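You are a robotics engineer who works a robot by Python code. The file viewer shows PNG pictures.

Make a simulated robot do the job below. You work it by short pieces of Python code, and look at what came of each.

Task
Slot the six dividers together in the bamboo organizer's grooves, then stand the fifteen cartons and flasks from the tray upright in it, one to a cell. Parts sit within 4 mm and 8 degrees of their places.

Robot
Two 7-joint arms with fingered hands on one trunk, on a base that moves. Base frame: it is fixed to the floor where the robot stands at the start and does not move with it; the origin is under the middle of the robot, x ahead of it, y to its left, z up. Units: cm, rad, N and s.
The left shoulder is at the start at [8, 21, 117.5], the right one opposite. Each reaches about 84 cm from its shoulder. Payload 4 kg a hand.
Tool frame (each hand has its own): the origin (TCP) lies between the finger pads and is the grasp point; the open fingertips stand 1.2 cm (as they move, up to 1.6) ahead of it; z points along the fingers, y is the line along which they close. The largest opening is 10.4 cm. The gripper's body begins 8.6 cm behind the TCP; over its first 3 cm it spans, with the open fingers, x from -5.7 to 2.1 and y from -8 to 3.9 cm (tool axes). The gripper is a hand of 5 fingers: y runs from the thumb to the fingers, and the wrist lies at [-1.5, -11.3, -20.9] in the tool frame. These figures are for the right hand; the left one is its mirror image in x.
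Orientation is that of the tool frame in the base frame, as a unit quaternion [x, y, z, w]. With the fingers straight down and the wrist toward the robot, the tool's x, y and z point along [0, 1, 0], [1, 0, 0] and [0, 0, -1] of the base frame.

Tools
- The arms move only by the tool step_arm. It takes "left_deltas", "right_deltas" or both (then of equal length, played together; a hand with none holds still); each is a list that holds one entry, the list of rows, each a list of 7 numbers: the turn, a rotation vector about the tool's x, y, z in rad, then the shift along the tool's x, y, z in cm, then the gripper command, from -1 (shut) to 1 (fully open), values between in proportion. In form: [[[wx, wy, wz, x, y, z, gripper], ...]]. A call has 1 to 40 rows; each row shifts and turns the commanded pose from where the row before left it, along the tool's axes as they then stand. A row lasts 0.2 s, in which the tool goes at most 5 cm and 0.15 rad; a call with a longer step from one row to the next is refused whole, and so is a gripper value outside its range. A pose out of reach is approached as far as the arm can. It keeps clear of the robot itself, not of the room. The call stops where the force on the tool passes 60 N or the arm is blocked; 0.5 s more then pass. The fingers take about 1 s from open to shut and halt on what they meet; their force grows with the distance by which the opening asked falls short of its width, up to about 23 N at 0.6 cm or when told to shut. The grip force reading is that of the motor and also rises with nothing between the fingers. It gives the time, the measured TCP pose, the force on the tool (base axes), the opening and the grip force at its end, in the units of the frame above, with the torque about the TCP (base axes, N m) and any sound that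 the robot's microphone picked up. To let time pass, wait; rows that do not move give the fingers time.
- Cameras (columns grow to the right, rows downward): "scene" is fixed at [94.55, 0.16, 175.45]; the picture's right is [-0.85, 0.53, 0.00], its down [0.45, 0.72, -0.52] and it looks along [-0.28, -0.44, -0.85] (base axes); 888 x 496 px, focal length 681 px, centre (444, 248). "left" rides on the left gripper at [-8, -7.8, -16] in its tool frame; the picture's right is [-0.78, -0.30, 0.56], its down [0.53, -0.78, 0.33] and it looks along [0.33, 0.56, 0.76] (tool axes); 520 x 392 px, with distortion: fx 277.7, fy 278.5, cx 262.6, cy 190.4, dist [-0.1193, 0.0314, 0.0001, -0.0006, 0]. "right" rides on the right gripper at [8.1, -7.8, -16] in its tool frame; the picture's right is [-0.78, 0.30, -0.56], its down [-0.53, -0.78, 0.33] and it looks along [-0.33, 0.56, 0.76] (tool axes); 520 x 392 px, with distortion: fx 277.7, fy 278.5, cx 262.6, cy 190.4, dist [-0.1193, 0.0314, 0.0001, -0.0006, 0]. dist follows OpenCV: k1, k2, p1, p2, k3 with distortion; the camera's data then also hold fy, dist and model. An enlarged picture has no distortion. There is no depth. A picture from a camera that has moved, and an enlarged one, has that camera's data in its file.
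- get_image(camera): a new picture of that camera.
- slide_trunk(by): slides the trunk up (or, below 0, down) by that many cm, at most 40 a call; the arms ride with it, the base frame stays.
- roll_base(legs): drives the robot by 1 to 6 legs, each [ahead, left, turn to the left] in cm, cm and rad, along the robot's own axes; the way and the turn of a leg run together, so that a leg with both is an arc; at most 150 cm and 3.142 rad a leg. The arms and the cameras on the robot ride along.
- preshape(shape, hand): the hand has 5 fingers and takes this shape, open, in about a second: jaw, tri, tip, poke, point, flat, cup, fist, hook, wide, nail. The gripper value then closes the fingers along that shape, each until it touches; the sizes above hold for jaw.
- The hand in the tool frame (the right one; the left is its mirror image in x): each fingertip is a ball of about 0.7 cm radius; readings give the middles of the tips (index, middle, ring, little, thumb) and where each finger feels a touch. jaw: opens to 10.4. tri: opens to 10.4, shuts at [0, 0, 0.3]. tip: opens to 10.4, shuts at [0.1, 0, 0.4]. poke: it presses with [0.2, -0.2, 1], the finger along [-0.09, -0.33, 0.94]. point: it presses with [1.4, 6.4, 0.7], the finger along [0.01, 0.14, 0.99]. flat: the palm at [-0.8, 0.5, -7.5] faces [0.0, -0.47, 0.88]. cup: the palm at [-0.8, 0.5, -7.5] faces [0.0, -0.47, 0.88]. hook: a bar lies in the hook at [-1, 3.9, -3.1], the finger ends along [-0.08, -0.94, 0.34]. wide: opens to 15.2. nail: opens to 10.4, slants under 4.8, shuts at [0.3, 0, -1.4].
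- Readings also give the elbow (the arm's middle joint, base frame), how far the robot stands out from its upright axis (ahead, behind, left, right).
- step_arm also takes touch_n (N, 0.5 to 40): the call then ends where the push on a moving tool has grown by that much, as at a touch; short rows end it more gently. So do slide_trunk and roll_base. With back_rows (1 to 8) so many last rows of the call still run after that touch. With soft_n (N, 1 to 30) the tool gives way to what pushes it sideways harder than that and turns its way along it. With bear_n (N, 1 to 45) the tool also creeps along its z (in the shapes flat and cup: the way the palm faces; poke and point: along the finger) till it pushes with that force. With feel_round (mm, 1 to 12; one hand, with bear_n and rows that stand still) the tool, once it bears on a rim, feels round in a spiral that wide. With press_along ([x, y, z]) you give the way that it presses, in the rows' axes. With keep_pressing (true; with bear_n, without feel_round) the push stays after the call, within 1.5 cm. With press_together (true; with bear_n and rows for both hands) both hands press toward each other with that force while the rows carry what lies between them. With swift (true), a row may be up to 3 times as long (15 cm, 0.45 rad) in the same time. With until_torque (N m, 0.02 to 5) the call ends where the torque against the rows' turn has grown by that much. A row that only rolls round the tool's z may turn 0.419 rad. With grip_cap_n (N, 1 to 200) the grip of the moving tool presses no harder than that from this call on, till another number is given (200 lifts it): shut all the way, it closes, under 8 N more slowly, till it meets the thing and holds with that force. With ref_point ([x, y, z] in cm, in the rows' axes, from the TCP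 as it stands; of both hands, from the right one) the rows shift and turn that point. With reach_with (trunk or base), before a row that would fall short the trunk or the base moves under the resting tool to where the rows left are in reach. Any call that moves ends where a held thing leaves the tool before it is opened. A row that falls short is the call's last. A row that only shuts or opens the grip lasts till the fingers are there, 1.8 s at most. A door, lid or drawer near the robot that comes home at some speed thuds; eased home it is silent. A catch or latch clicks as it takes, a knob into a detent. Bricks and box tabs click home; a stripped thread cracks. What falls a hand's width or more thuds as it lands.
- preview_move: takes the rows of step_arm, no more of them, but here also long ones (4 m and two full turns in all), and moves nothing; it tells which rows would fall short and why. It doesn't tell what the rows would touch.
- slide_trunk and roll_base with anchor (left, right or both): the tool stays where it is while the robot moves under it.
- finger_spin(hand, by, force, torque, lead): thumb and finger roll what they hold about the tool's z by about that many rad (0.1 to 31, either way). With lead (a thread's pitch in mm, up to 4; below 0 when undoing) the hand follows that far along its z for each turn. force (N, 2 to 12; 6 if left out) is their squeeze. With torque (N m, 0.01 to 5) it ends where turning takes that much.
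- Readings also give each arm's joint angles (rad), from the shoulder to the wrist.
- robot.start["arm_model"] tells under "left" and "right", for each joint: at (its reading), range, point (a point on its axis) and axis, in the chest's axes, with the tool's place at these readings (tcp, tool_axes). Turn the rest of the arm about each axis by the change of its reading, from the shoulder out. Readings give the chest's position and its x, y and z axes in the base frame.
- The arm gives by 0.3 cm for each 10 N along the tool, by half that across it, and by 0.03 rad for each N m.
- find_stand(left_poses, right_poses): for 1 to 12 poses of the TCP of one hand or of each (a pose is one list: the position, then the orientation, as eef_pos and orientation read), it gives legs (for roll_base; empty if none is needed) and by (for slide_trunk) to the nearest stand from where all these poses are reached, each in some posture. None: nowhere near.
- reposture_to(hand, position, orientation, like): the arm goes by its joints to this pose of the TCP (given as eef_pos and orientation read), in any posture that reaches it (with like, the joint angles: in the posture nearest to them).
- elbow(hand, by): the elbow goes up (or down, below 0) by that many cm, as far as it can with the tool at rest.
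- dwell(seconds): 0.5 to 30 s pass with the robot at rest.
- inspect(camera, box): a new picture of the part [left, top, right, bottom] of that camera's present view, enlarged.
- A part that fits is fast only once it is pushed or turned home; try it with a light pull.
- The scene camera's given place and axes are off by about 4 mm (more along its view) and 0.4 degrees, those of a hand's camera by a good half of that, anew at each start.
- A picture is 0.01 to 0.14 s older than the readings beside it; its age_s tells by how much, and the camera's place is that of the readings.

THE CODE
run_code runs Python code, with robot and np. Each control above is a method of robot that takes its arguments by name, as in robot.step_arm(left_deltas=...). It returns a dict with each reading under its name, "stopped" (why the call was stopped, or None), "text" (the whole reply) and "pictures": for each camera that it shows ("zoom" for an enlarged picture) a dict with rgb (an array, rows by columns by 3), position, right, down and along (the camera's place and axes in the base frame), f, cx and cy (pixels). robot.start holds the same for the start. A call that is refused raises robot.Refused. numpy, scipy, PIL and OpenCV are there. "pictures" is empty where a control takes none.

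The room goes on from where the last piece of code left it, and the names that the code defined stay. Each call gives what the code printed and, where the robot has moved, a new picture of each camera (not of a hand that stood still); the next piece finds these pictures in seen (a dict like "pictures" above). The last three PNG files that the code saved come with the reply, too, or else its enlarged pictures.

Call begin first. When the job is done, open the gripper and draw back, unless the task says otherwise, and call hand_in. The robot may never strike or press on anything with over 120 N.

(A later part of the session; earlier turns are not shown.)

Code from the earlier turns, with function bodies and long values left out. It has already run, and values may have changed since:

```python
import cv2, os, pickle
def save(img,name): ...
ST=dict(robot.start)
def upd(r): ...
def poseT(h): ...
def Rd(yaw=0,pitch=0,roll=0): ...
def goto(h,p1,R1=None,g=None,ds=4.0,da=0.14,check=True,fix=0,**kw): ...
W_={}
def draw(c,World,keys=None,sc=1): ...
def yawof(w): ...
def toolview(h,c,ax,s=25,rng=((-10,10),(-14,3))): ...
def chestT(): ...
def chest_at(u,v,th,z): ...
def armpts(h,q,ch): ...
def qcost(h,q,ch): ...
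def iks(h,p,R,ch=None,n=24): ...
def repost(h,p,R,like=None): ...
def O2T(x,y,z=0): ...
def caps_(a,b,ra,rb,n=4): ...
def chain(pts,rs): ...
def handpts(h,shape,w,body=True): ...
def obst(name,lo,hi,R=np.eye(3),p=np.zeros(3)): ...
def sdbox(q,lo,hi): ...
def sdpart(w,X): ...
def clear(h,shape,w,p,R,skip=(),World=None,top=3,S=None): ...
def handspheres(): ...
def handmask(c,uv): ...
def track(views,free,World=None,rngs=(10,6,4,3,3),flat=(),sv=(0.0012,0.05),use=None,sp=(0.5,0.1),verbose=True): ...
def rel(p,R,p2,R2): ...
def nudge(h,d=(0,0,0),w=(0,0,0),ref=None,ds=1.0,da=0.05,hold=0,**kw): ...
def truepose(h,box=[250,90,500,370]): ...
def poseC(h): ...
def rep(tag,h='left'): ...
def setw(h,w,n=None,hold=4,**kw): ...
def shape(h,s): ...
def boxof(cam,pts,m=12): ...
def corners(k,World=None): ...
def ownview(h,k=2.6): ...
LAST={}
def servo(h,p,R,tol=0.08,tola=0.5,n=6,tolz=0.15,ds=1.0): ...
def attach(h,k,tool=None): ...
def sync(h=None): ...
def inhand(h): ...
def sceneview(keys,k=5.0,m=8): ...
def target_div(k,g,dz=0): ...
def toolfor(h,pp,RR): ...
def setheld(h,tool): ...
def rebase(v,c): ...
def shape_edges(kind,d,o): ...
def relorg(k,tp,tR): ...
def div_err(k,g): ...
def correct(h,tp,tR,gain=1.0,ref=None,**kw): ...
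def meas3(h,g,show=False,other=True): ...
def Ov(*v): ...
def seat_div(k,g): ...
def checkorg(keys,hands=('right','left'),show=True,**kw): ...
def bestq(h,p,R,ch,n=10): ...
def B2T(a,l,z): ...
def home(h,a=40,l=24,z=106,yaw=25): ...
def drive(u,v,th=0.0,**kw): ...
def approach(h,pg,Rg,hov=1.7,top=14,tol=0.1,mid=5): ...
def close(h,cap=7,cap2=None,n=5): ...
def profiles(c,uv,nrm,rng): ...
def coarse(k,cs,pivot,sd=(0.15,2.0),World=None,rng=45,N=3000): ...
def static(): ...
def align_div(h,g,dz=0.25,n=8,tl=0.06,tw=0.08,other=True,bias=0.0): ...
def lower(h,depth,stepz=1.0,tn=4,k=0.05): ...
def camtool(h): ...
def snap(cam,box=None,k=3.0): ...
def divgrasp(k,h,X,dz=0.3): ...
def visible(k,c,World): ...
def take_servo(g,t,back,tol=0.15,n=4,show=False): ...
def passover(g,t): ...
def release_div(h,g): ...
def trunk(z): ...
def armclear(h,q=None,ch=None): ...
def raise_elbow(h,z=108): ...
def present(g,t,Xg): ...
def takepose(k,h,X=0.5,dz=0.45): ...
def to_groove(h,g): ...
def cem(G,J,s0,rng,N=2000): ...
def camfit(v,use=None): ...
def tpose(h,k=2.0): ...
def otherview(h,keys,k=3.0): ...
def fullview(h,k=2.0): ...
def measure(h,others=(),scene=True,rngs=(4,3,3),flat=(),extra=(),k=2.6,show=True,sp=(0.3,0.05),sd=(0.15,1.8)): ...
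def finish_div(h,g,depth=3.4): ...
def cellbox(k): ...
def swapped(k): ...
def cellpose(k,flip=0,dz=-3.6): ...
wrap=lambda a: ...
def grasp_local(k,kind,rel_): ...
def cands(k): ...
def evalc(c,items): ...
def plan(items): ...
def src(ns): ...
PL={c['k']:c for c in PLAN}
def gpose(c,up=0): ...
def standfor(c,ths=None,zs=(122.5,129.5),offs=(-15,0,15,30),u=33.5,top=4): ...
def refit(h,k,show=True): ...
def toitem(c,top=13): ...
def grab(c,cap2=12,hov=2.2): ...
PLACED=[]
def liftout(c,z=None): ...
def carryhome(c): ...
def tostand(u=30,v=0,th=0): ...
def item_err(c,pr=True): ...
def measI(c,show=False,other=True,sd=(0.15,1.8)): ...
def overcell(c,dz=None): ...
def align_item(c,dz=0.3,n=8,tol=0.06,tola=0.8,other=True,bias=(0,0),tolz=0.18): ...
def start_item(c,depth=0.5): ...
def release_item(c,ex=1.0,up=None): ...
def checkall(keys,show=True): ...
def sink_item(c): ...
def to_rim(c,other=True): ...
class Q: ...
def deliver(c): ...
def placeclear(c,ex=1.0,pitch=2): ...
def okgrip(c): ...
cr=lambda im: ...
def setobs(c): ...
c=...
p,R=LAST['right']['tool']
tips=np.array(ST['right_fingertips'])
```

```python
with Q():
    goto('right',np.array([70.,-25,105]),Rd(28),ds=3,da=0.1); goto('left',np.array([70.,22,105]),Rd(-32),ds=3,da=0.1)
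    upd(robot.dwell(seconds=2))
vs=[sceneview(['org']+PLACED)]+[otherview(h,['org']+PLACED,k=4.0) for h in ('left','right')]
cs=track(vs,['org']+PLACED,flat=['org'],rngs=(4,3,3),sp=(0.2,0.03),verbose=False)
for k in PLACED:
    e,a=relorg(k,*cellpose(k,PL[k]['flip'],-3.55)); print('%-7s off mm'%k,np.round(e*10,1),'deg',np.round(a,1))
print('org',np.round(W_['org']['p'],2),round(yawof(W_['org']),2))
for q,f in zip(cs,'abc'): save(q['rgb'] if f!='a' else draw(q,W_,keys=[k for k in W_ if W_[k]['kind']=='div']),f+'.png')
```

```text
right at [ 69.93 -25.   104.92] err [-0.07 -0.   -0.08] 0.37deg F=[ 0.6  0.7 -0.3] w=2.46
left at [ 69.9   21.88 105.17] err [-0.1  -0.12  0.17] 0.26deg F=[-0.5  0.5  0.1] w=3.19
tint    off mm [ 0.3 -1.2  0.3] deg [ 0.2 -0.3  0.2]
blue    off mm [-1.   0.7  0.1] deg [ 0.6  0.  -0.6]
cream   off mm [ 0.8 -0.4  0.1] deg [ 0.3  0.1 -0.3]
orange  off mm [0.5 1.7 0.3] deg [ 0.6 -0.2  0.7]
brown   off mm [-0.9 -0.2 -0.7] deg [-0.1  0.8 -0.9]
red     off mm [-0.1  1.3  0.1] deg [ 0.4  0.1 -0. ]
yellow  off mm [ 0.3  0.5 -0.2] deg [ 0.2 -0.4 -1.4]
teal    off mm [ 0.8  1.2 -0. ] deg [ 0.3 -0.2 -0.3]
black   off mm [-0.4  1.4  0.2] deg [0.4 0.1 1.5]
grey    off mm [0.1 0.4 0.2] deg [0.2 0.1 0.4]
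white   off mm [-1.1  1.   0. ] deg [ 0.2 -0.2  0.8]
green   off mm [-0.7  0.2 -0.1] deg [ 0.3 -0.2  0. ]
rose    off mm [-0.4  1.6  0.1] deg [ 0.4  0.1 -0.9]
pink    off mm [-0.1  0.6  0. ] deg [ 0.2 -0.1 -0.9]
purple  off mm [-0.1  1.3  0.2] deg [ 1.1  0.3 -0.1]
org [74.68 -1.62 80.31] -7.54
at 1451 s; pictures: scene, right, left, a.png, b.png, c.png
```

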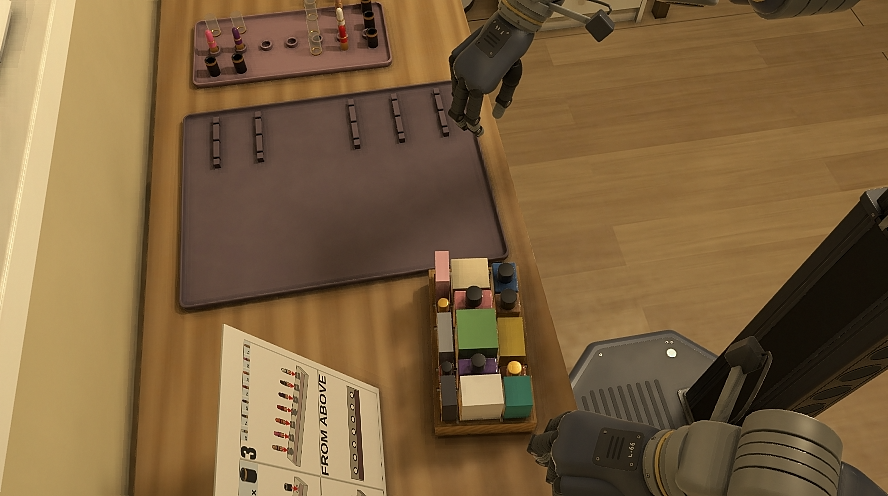

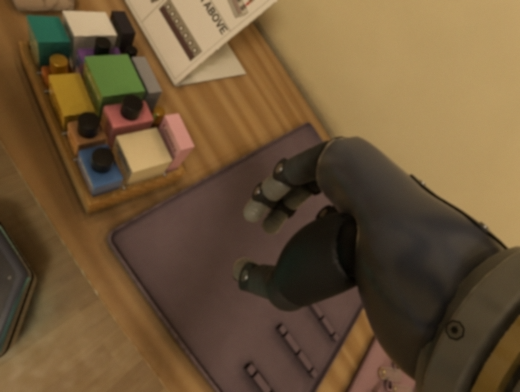

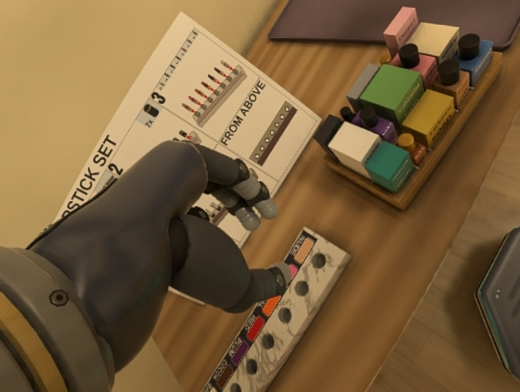

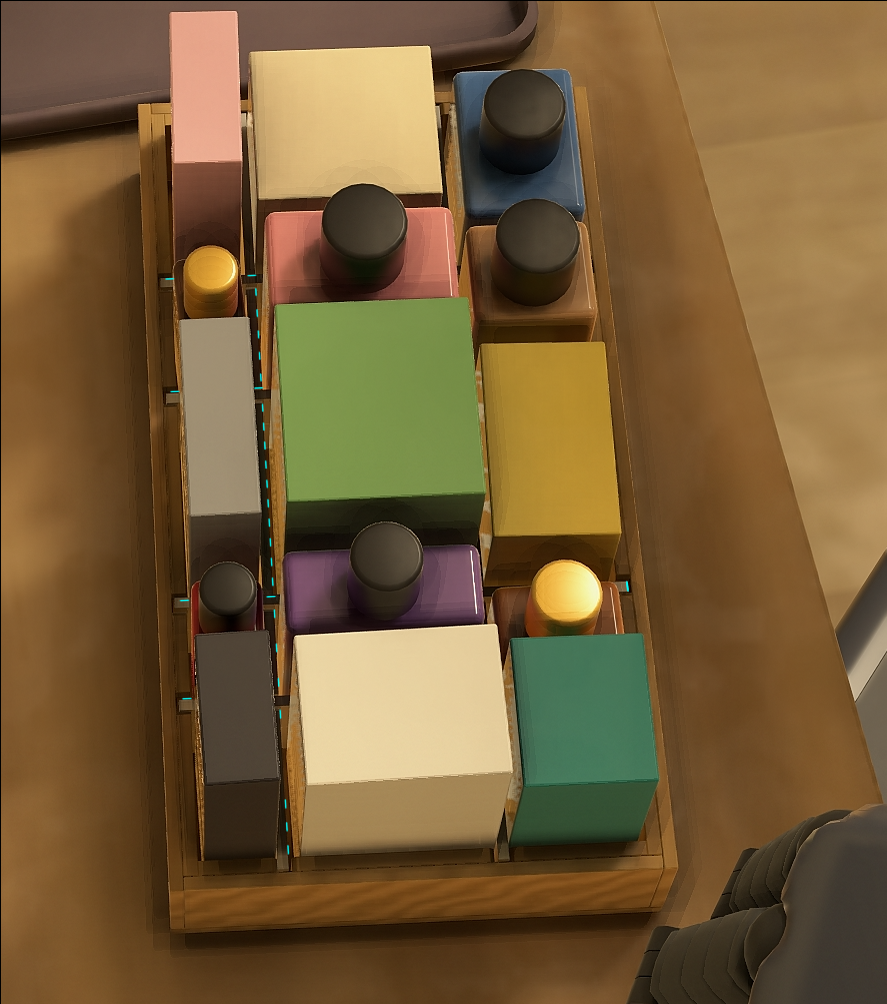

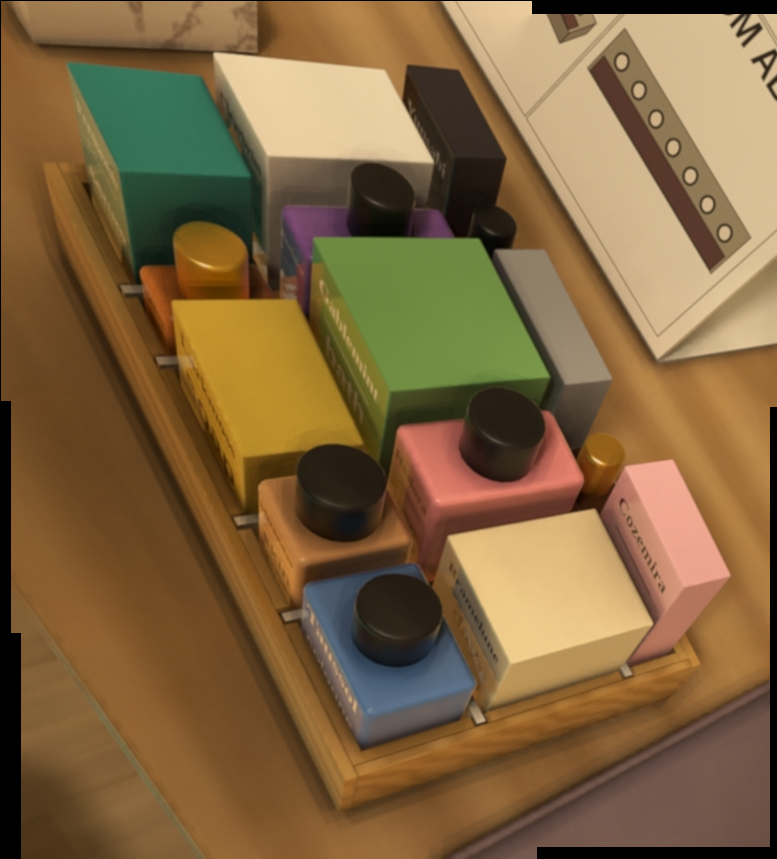

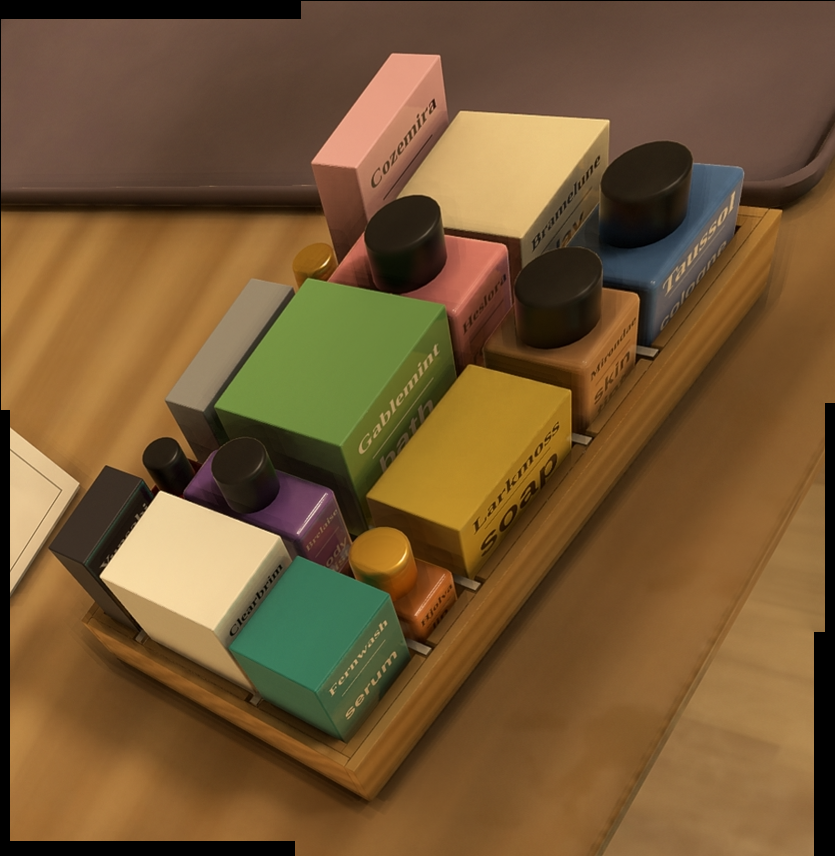

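```python
with Q():
    home('right',z=108); home('left',z=108)
    setw('right',10.4); setw('left',10.4)
    drive(10,0,0); upd(robot.dwell(seconds=2))
a=robot.start['pictures']['scene']['rgb']; b=robot.get_image(camera='scene')['pictures']['scene']['rgb']
cr=lambda im: cv2.resize(im[0:110,180:410],None,fx=3,fy=3,interpolation=cv2.INTER_CUBIC)
save(np.vstack([cr(a),cr(b)]),'a.png')
z=sceneview(['org']+PLACED); cs=track([z],['org']+PLACED,flat=['org']+PLACED,rngs=(4,3),sp=(0.1,0.02),verbose=False); save(z['rgb'],'b.png')
print('largest offset mm',max(np.linalg.norm(relorg(k,*cellpose(k,PL[k]['flip'],-3.55))[0]) for k in PLACED)*10)
print(np.round(poseT('right')[0]),np.round(poseT('left')[0]))
```

```text
right at [ 70.36 -21.27 107.9 ] err [-0.26 -0.05 -0.1 ] 0.19deg F=[-0.9 -1.2 -0.1] w=2.46
left at [ 70.8   26.87 107.97] err [ 0.01  0.1  -0.03] 0.23deg F=[-0.3  0.1  0.6] w=3.19
setw right w=9.82 f=0.1 [[0.91, 5.73, 0.23], [-0.87, 5.91, 0.4], [-2.46, -0.7, -5.51], [-3.63, -0.83, -6.15], [0.04, -6.03, 0.21]]
setw left w=9.79 f=0.0 [[-0.92, 5.79, 0.31], [0.9, 5.81, 0.29], [2.53, -0.71, -5.53], [3.7, -0.82, -6.22], [-0.01, -6.0, 0.16]]
drive None [ 9.6 -0.2] -0.4
largest offset mm 1.702419529100797
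[ 50. -24. 108.] [ 50.  24. 108.]
at 1474 s; pictures: scene, right, left, a.png, b.png
```

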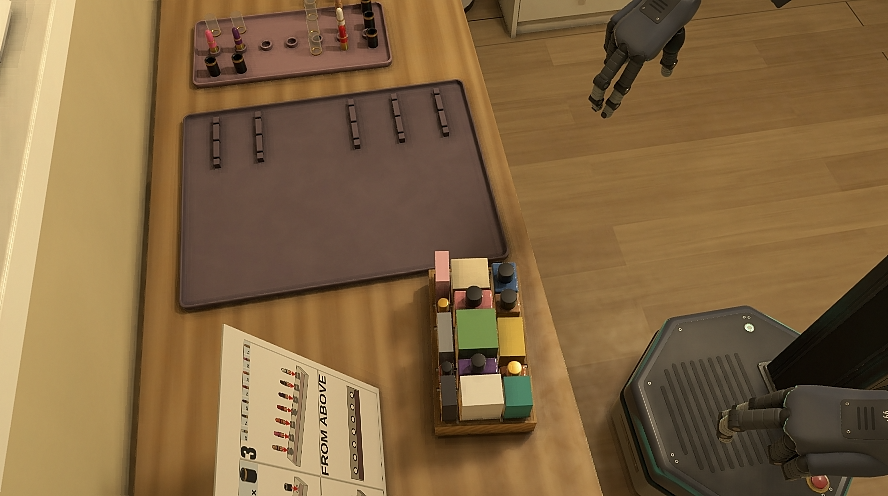

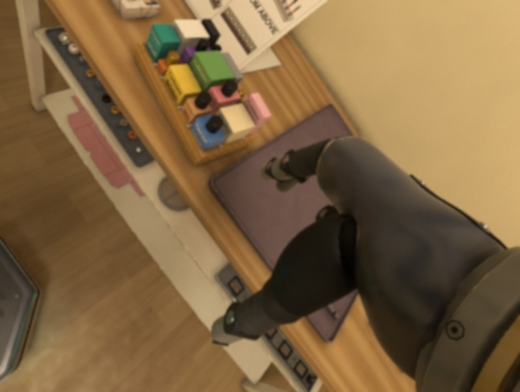

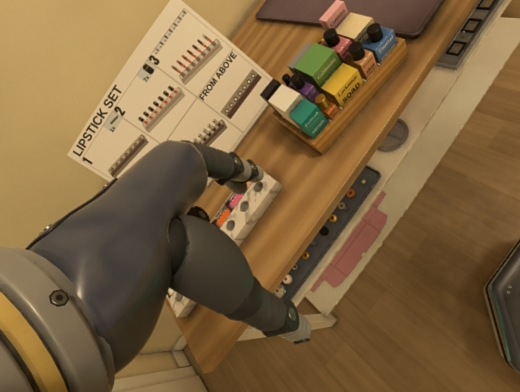

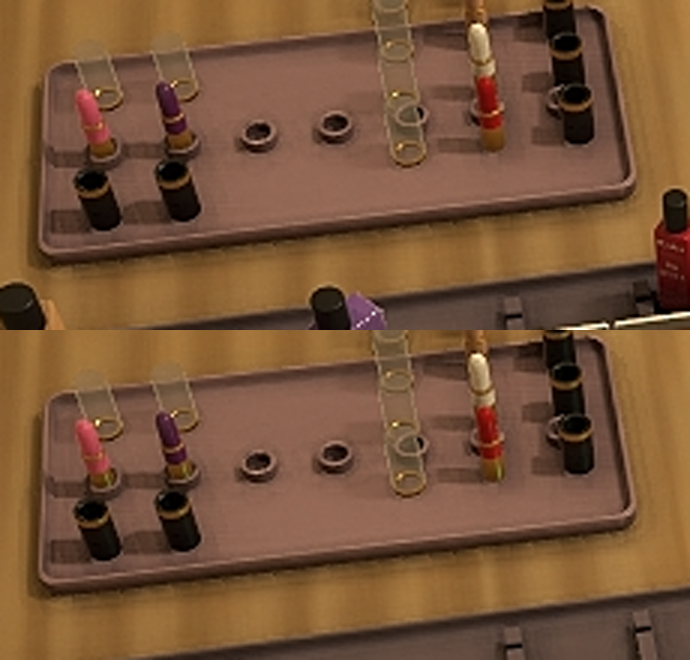

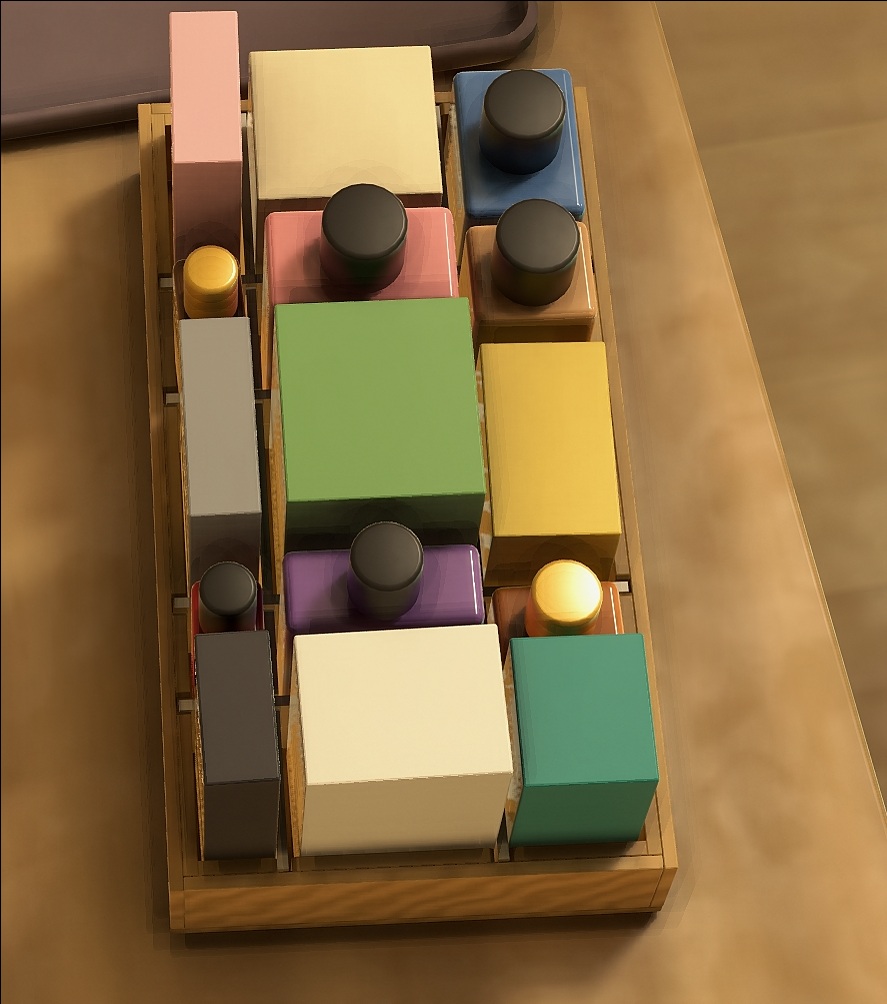

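Request:
hand_in()

```text
Handed in.
```

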